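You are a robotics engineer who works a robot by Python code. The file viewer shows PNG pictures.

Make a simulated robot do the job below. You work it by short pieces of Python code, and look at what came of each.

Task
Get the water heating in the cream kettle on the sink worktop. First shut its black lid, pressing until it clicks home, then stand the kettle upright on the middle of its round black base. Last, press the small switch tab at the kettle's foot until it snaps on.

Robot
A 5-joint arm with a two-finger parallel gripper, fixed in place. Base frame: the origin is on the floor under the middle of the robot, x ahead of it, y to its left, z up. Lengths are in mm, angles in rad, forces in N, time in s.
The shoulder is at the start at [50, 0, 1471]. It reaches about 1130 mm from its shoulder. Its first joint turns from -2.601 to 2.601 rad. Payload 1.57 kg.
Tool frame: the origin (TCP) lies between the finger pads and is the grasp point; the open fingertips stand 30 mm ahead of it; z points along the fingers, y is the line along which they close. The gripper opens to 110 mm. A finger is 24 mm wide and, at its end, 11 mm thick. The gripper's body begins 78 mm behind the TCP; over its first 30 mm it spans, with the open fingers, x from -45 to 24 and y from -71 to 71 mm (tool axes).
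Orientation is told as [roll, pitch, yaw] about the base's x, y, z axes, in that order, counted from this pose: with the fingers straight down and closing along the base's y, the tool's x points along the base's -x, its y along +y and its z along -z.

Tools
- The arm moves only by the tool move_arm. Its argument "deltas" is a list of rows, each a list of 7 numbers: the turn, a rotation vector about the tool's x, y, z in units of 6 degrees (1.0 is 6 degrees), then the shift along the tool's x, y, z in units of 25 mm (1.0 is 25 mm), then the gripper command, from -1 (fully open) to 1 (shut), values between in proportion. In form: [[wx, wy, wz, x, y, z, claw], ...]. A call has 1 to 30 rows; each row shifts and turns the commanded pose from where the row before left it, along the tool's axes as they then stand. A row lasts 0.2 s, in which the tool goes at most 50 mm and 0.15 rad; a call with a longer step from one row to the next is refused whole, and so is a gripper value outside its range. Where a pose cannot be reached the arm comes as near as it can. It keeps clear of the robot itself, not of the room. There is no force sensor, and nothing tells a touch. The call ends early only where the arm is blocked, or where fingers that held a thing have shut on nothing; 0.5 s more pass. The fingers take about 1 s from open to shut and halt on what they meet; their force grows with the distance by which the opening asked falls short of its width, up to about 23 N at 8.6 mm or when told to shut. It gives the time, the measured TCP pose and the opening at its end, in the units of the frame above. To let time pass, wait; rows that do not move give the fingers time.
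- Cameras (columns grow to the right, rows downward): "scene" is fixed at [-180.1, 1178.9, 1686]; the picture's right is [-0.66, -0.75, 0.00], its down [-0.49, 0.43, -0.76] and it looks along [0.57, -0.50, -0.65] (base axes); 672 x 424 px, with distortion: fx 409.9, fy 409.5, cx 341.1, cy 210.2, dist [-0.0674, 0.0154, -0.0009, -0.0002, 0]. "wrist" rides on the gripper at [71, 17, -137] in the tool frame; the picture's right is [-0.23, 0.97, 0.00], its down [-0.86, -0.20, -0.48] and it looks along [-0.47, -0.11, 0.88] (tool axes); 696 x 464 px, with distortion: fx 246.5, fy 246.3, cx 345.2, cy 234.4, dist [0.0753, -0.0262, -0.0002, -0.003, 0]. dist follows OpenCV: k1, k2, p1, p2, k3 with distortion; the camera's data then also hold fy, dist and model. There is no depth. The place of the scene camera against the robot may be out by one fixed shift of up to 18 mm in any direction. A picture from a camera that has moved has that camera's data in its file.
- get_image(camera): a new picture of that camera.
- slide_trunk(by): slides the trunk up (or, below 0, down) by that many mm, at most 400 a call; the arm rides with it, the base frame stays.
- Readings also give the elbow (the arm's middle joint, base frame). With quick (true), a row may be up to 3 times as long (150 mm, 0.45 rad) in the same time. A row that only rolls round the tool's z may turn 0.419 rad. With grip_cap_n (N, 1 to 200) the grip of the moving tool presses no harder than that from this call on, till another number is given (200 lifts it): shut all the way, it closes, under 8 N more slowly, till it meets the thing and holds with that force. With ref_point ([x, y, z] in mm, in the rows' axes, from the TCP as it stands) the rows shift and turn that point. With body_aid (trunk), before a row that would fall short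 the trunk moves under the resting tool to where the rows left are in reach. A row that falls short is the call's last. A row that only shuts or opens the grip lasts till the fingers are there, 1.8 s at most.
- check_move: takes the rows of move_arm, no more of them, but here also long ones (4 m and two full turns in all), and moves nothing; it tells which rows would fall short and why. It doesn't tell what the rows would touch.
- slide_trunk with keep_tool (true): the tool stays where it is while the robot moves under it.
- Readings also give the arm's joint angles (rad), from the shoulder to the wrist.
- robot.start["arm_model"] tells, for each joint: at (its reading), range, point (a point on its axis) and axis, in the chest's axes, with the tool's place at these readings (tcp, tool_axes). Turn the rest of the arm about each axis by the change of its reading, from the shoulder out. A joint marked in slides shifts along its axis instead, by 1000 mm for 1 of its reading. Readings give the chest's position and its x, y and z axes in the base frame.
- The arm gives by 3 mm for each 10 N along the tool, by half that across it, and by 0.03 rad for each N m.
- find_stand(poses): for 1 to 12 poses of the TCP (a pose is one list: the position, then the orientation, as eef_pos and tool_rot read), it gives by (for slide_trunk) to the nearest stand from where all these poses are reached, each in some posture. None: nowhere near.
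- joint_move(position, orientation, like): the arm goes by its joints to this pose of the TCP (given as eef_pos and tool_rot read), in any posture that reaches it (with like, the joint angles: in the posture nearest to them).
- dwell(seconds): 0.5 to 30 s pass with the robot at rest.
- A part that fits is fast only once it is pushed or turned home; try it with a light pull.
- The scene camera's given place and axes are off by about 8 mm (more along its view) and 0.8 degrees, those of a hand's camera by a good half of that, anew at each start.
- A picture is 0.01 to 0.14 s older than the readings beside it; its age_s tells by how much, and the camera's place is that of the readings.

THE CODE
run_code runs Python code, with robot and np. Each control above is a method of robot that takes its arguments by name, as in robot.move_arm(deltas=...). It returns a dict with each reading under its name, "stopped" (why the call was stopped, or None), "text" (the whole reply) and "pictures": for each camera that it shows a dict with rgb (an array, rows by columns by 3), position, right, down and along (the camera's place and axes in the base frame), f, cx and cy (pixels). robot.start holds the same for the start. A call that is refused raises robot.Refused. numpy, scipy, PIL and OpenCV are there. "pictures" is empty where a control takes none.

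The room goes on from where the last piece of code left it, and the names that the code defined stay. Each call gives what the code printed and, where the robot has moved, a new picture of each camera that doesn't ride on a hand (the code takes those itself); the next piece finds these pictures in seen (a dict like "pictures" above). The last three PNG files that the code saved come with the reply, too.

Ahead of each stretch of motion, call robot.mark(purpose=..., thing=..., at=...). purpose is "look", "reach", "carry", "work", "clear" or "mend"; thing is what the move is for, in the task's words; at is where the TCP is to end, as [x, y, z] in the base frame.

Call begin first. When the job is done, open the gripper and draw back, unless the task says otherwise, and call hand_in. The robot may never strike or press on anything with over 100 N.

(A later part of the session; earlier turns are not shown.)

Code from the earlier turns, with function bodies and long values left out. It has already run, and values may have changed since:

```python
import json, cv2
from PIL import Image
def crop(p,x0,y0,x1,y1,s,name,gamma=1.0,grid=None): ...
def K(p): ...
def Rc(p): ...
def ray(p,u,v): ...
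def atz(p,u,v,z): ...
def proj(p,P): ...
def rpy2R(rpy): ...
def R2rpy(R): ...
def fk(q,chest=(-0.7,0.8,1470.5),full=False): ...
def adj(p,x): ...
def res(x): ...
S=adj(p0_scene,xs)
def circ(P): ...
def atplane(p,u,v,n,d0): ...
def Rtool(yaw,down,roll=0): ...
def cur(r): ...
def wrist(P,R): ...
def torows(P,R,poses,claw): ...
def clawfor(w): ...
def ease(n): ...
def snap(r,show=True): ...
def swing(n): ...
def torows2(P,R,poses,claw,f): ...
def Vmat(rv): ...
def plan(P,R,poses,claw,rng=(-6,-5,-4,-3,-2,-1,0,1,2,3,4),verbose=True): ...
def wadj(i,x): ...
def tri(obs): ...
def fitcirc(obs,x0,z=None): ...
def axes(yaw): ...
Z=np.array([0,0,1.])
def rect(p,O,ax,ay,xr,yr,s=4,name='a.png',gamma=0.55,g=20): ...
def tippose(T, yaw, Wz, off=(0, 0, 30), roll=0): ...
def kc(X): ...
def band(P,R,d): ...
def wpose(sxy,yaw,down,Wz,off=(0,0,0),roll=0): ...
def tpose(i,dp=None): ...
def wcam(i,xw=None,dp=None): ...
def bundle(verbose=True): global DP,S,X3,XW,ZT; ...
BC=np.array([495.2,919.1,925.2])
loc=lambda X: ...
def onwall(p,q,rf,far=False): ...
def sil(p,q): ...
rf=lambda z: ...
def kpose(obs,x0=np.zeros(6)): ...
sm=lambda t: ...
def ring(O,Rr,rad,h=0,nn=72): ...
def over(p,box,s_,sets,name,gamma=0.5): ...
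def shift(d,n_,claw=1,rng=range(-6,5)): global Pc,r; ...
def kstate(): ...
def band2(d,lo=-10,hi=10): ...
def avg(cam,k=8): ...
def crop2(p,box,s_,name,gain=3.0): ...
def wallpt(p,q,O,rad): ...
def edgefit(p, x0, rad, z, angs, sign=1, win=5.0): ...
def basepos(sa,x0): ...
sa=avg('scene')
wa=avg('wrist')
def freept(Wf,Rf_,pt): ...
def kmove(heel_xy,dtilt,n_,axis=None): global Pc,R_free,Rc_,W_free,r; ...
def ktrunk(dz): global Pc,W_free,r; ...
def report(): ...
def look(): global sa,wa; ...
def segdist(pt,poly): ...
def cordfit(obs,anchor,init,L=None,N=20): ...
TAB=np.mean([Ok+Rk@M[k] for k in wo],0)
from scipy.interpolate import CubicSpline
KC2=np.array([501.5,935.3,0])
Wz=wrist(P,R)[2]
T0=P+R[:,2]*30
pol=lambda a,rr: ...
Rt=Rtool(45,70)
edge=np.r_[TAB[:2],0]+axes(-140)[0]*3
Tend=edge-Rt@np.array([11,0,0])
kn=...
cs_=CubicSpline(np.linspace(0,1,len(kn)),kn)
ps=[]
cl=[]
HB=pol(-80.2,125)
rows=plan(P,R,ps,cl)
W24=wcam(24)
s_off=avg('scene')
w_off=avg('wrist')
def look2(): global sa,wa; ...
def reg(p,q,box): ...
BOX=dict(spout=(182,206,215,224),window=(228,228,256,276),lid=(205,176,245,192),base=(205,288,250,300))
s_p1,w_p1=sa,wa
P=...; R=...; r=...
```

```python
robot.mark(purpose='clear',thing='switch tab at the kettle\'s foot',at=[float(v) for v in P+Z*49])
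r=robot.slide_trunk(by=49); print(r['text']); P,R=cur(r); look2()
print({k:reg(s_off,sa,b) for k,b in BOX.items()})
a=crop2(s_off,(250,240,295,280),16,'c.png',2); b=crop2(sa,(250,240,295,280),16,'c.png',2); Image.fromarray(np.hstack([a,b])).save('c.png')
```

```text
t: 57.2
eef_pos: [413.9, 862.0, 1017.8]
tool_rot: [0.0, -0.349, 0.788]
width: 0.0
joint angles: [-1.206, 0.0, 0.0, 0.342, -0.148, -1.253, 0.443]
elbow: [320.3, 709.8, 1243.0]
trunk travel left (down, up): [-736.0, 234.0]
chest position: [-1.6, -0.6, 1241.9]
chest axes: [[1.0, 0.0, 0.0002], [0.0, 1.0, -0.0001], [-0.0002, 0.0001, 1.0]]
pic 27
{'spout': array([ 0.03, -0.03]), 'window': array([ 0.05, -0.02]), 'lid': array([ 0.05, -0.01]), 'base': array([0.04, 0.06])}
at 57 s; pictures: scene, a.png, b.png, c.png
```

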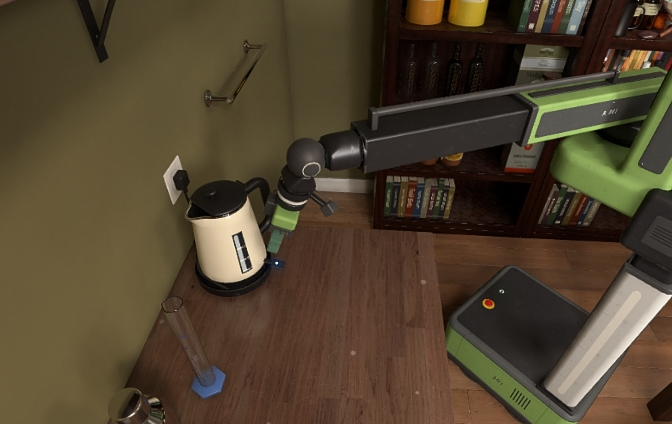

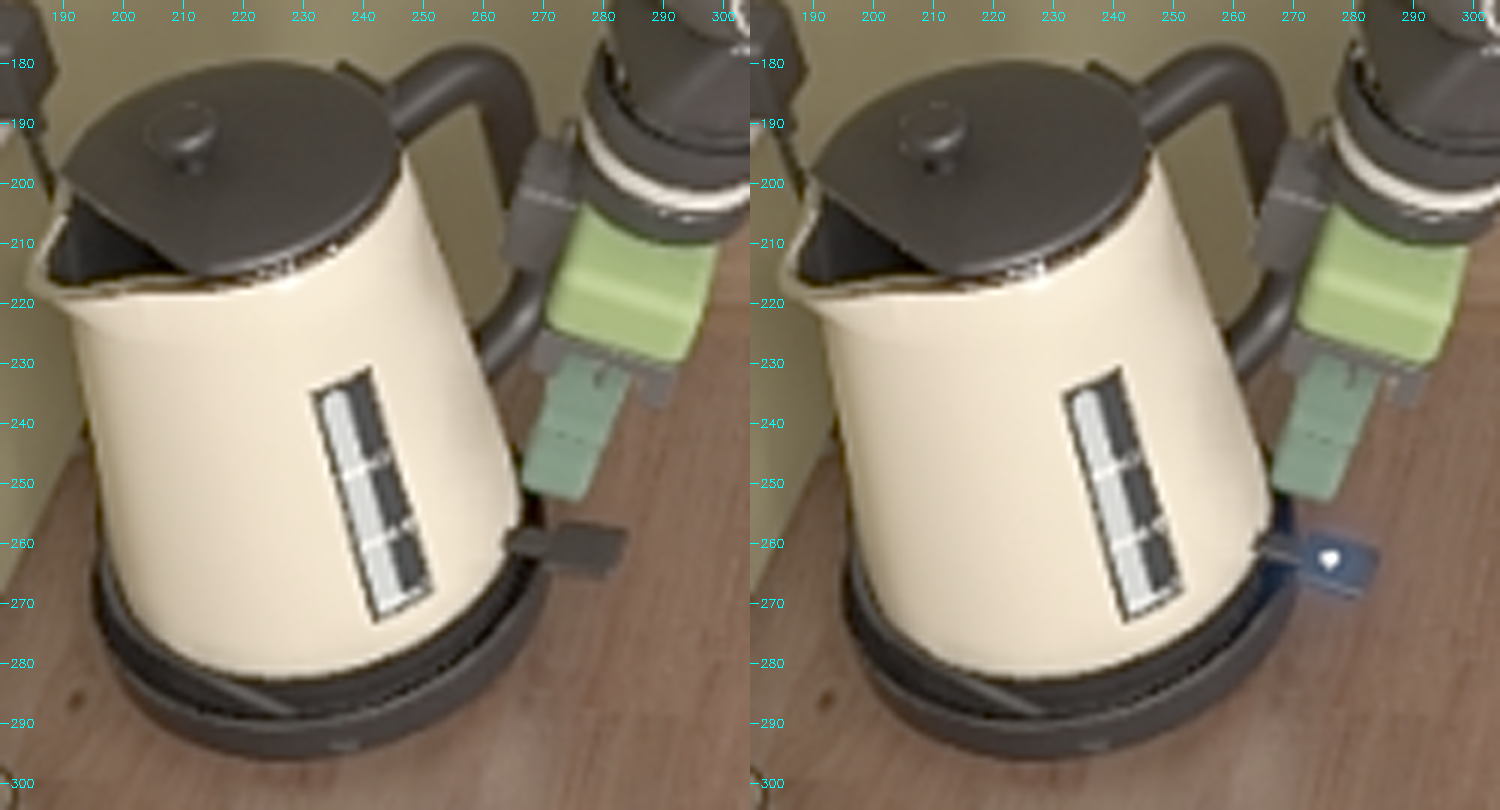

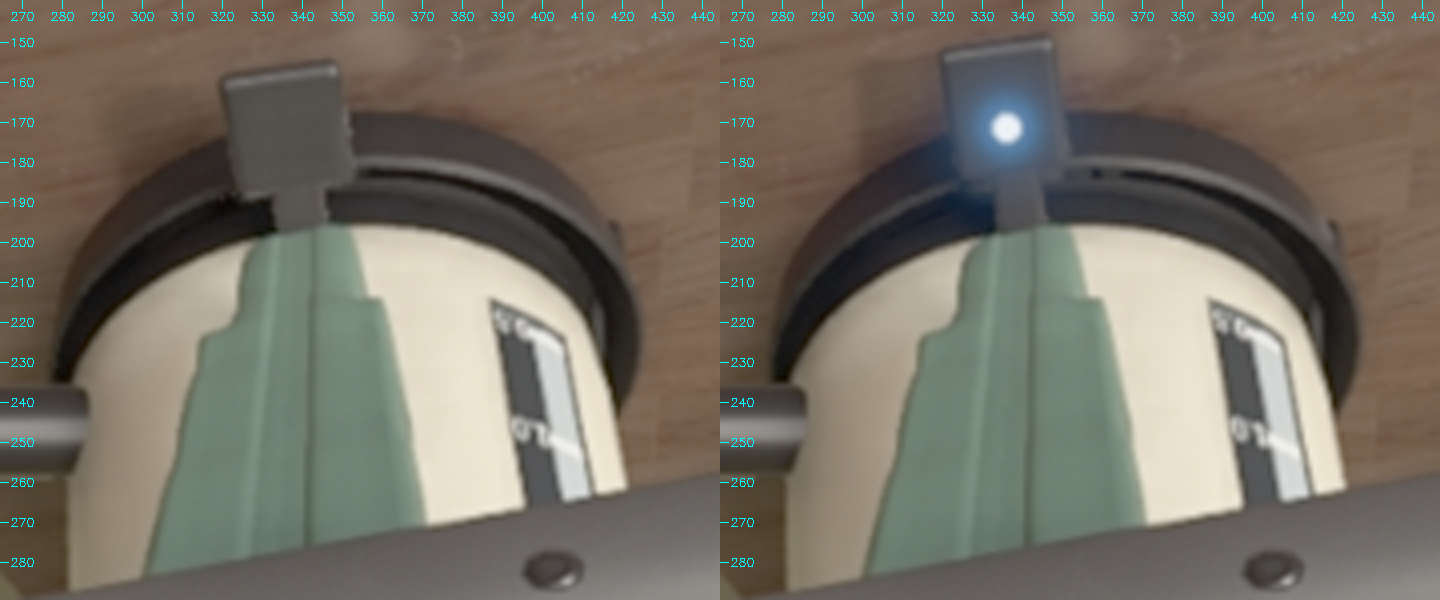

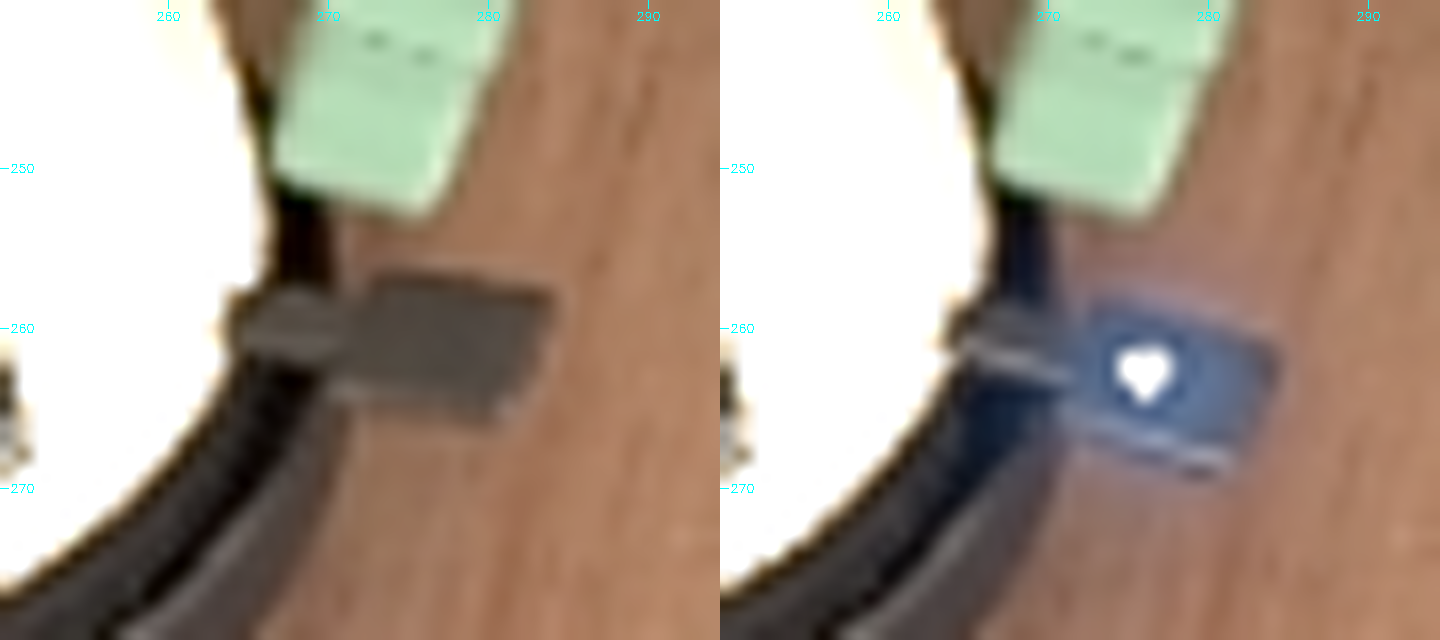

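```python
P,R=cur(r); d=-axes(62)[0]*150
ps=[(P+d*t,R) for t in ease(7)]
robot.mark(purpose='clear',thing='cream kettle',at=[float(v) for v in P+d])
rows=plan(P,R,ps,[1,0.5,0,-0.5,-1,-1,-1])
r=robot.move_arm(deltas=rows); print(r['text']); w,sc=snap(r); sa=avg('scene')
print({k:reg(s_off,sa,b) for k,b in BOX.items()},'cylinder',reg(p0_scene,sa,(155,290,230,402)),'shaker',reg(p0_scene,sa,(108,385,178,420)))
b=basepos(sa,(499,938))[0]; print('base moved',np.linalg.norm(b-basepos(p0_scene,BC)[0]))
crop(sa,100,140,420,424,4,'a.png',0.65,20)
```

```text
ok dz [-3, -2, -1, 0, 1]
t: 59.2
eef_pos: [343.9, 730.7, 1016.7]
tool_rot: [-0.002, -0.347, 0.786]
width: 109.5
joint angles: [-1.232, 0.0, 0.0, 0.194, -0.157, -1.26, 0.473]
elbow: [255.3, 578.7, 1241.4]
joints allow a turn about the tool's z of: [0.0, 0.0]
trunk travel left (down, up): [-736.0, 234.0]
chest position: [-1.5, -0.6, 1241.9]
chest axes: [[1.0, 0.0, 0.0002], [0.0, 1.0, -0.0001], [-0.0002, 0.0001, 1.0]]
pic 28
{'spout': array([ 0.08, -0.03]), 'window': array([ 0.03, -0.02]), 'lid': array([ 0.13, -0.06]), 'base': array([0.02, 0.05])} cylinder [ 0.21 -0.05] shaker [-0.05  0.1 ]
base moved 19.08814365098717
at 59 s; pictures: scene, w.png, a.png
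```

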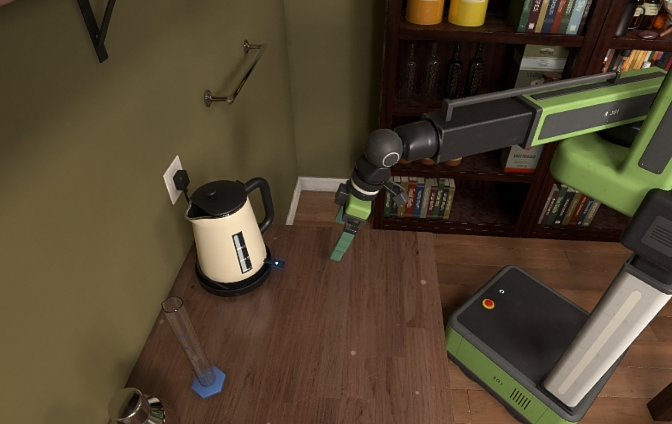

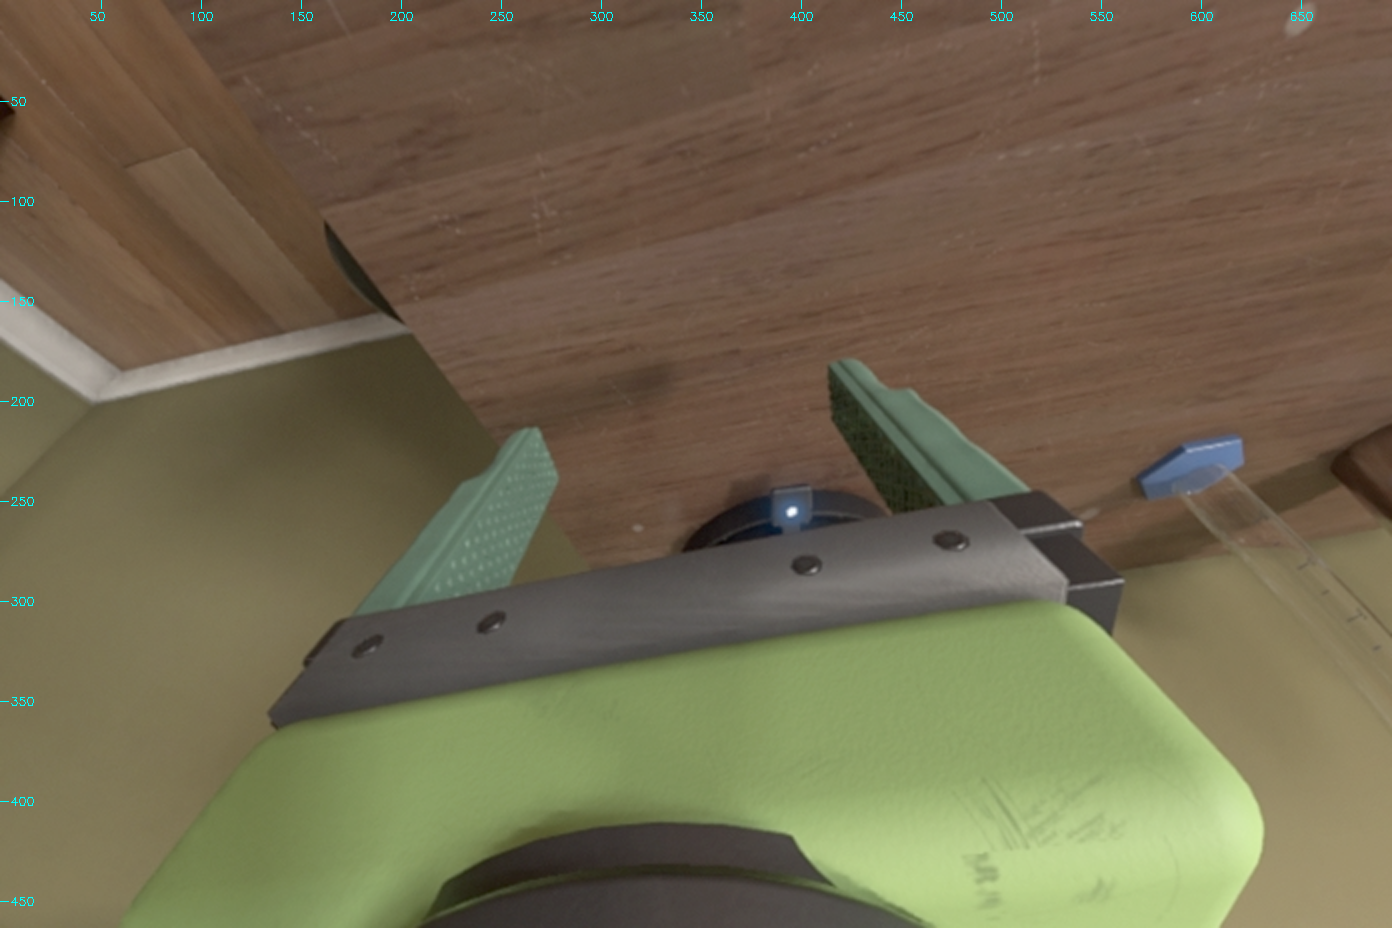

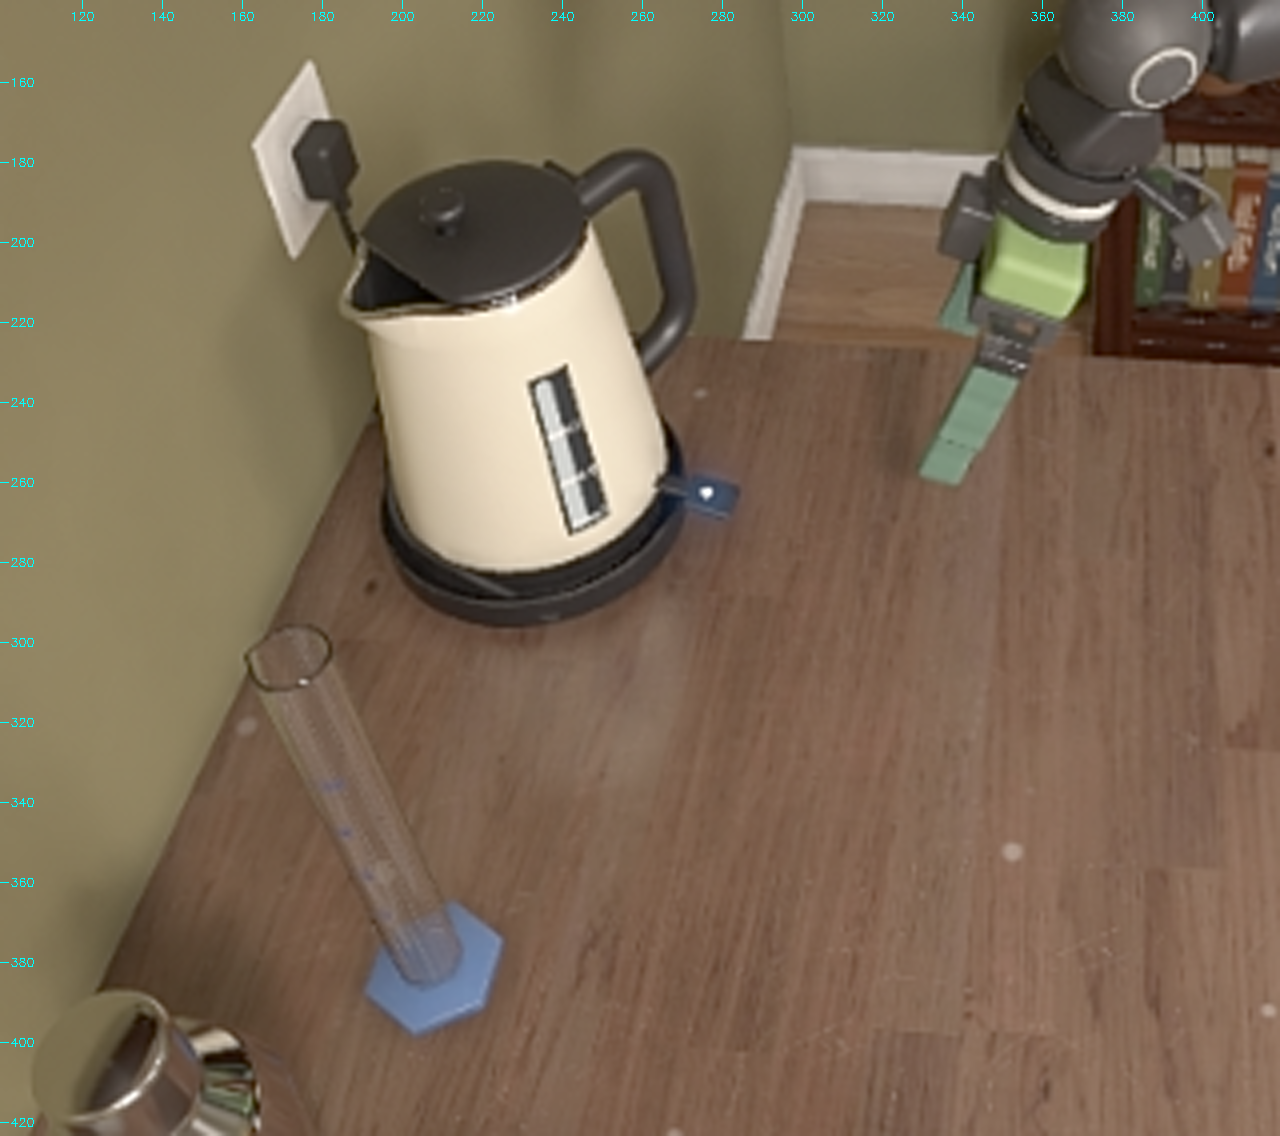

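Request:
hand_in()

```text
Handed in.
```

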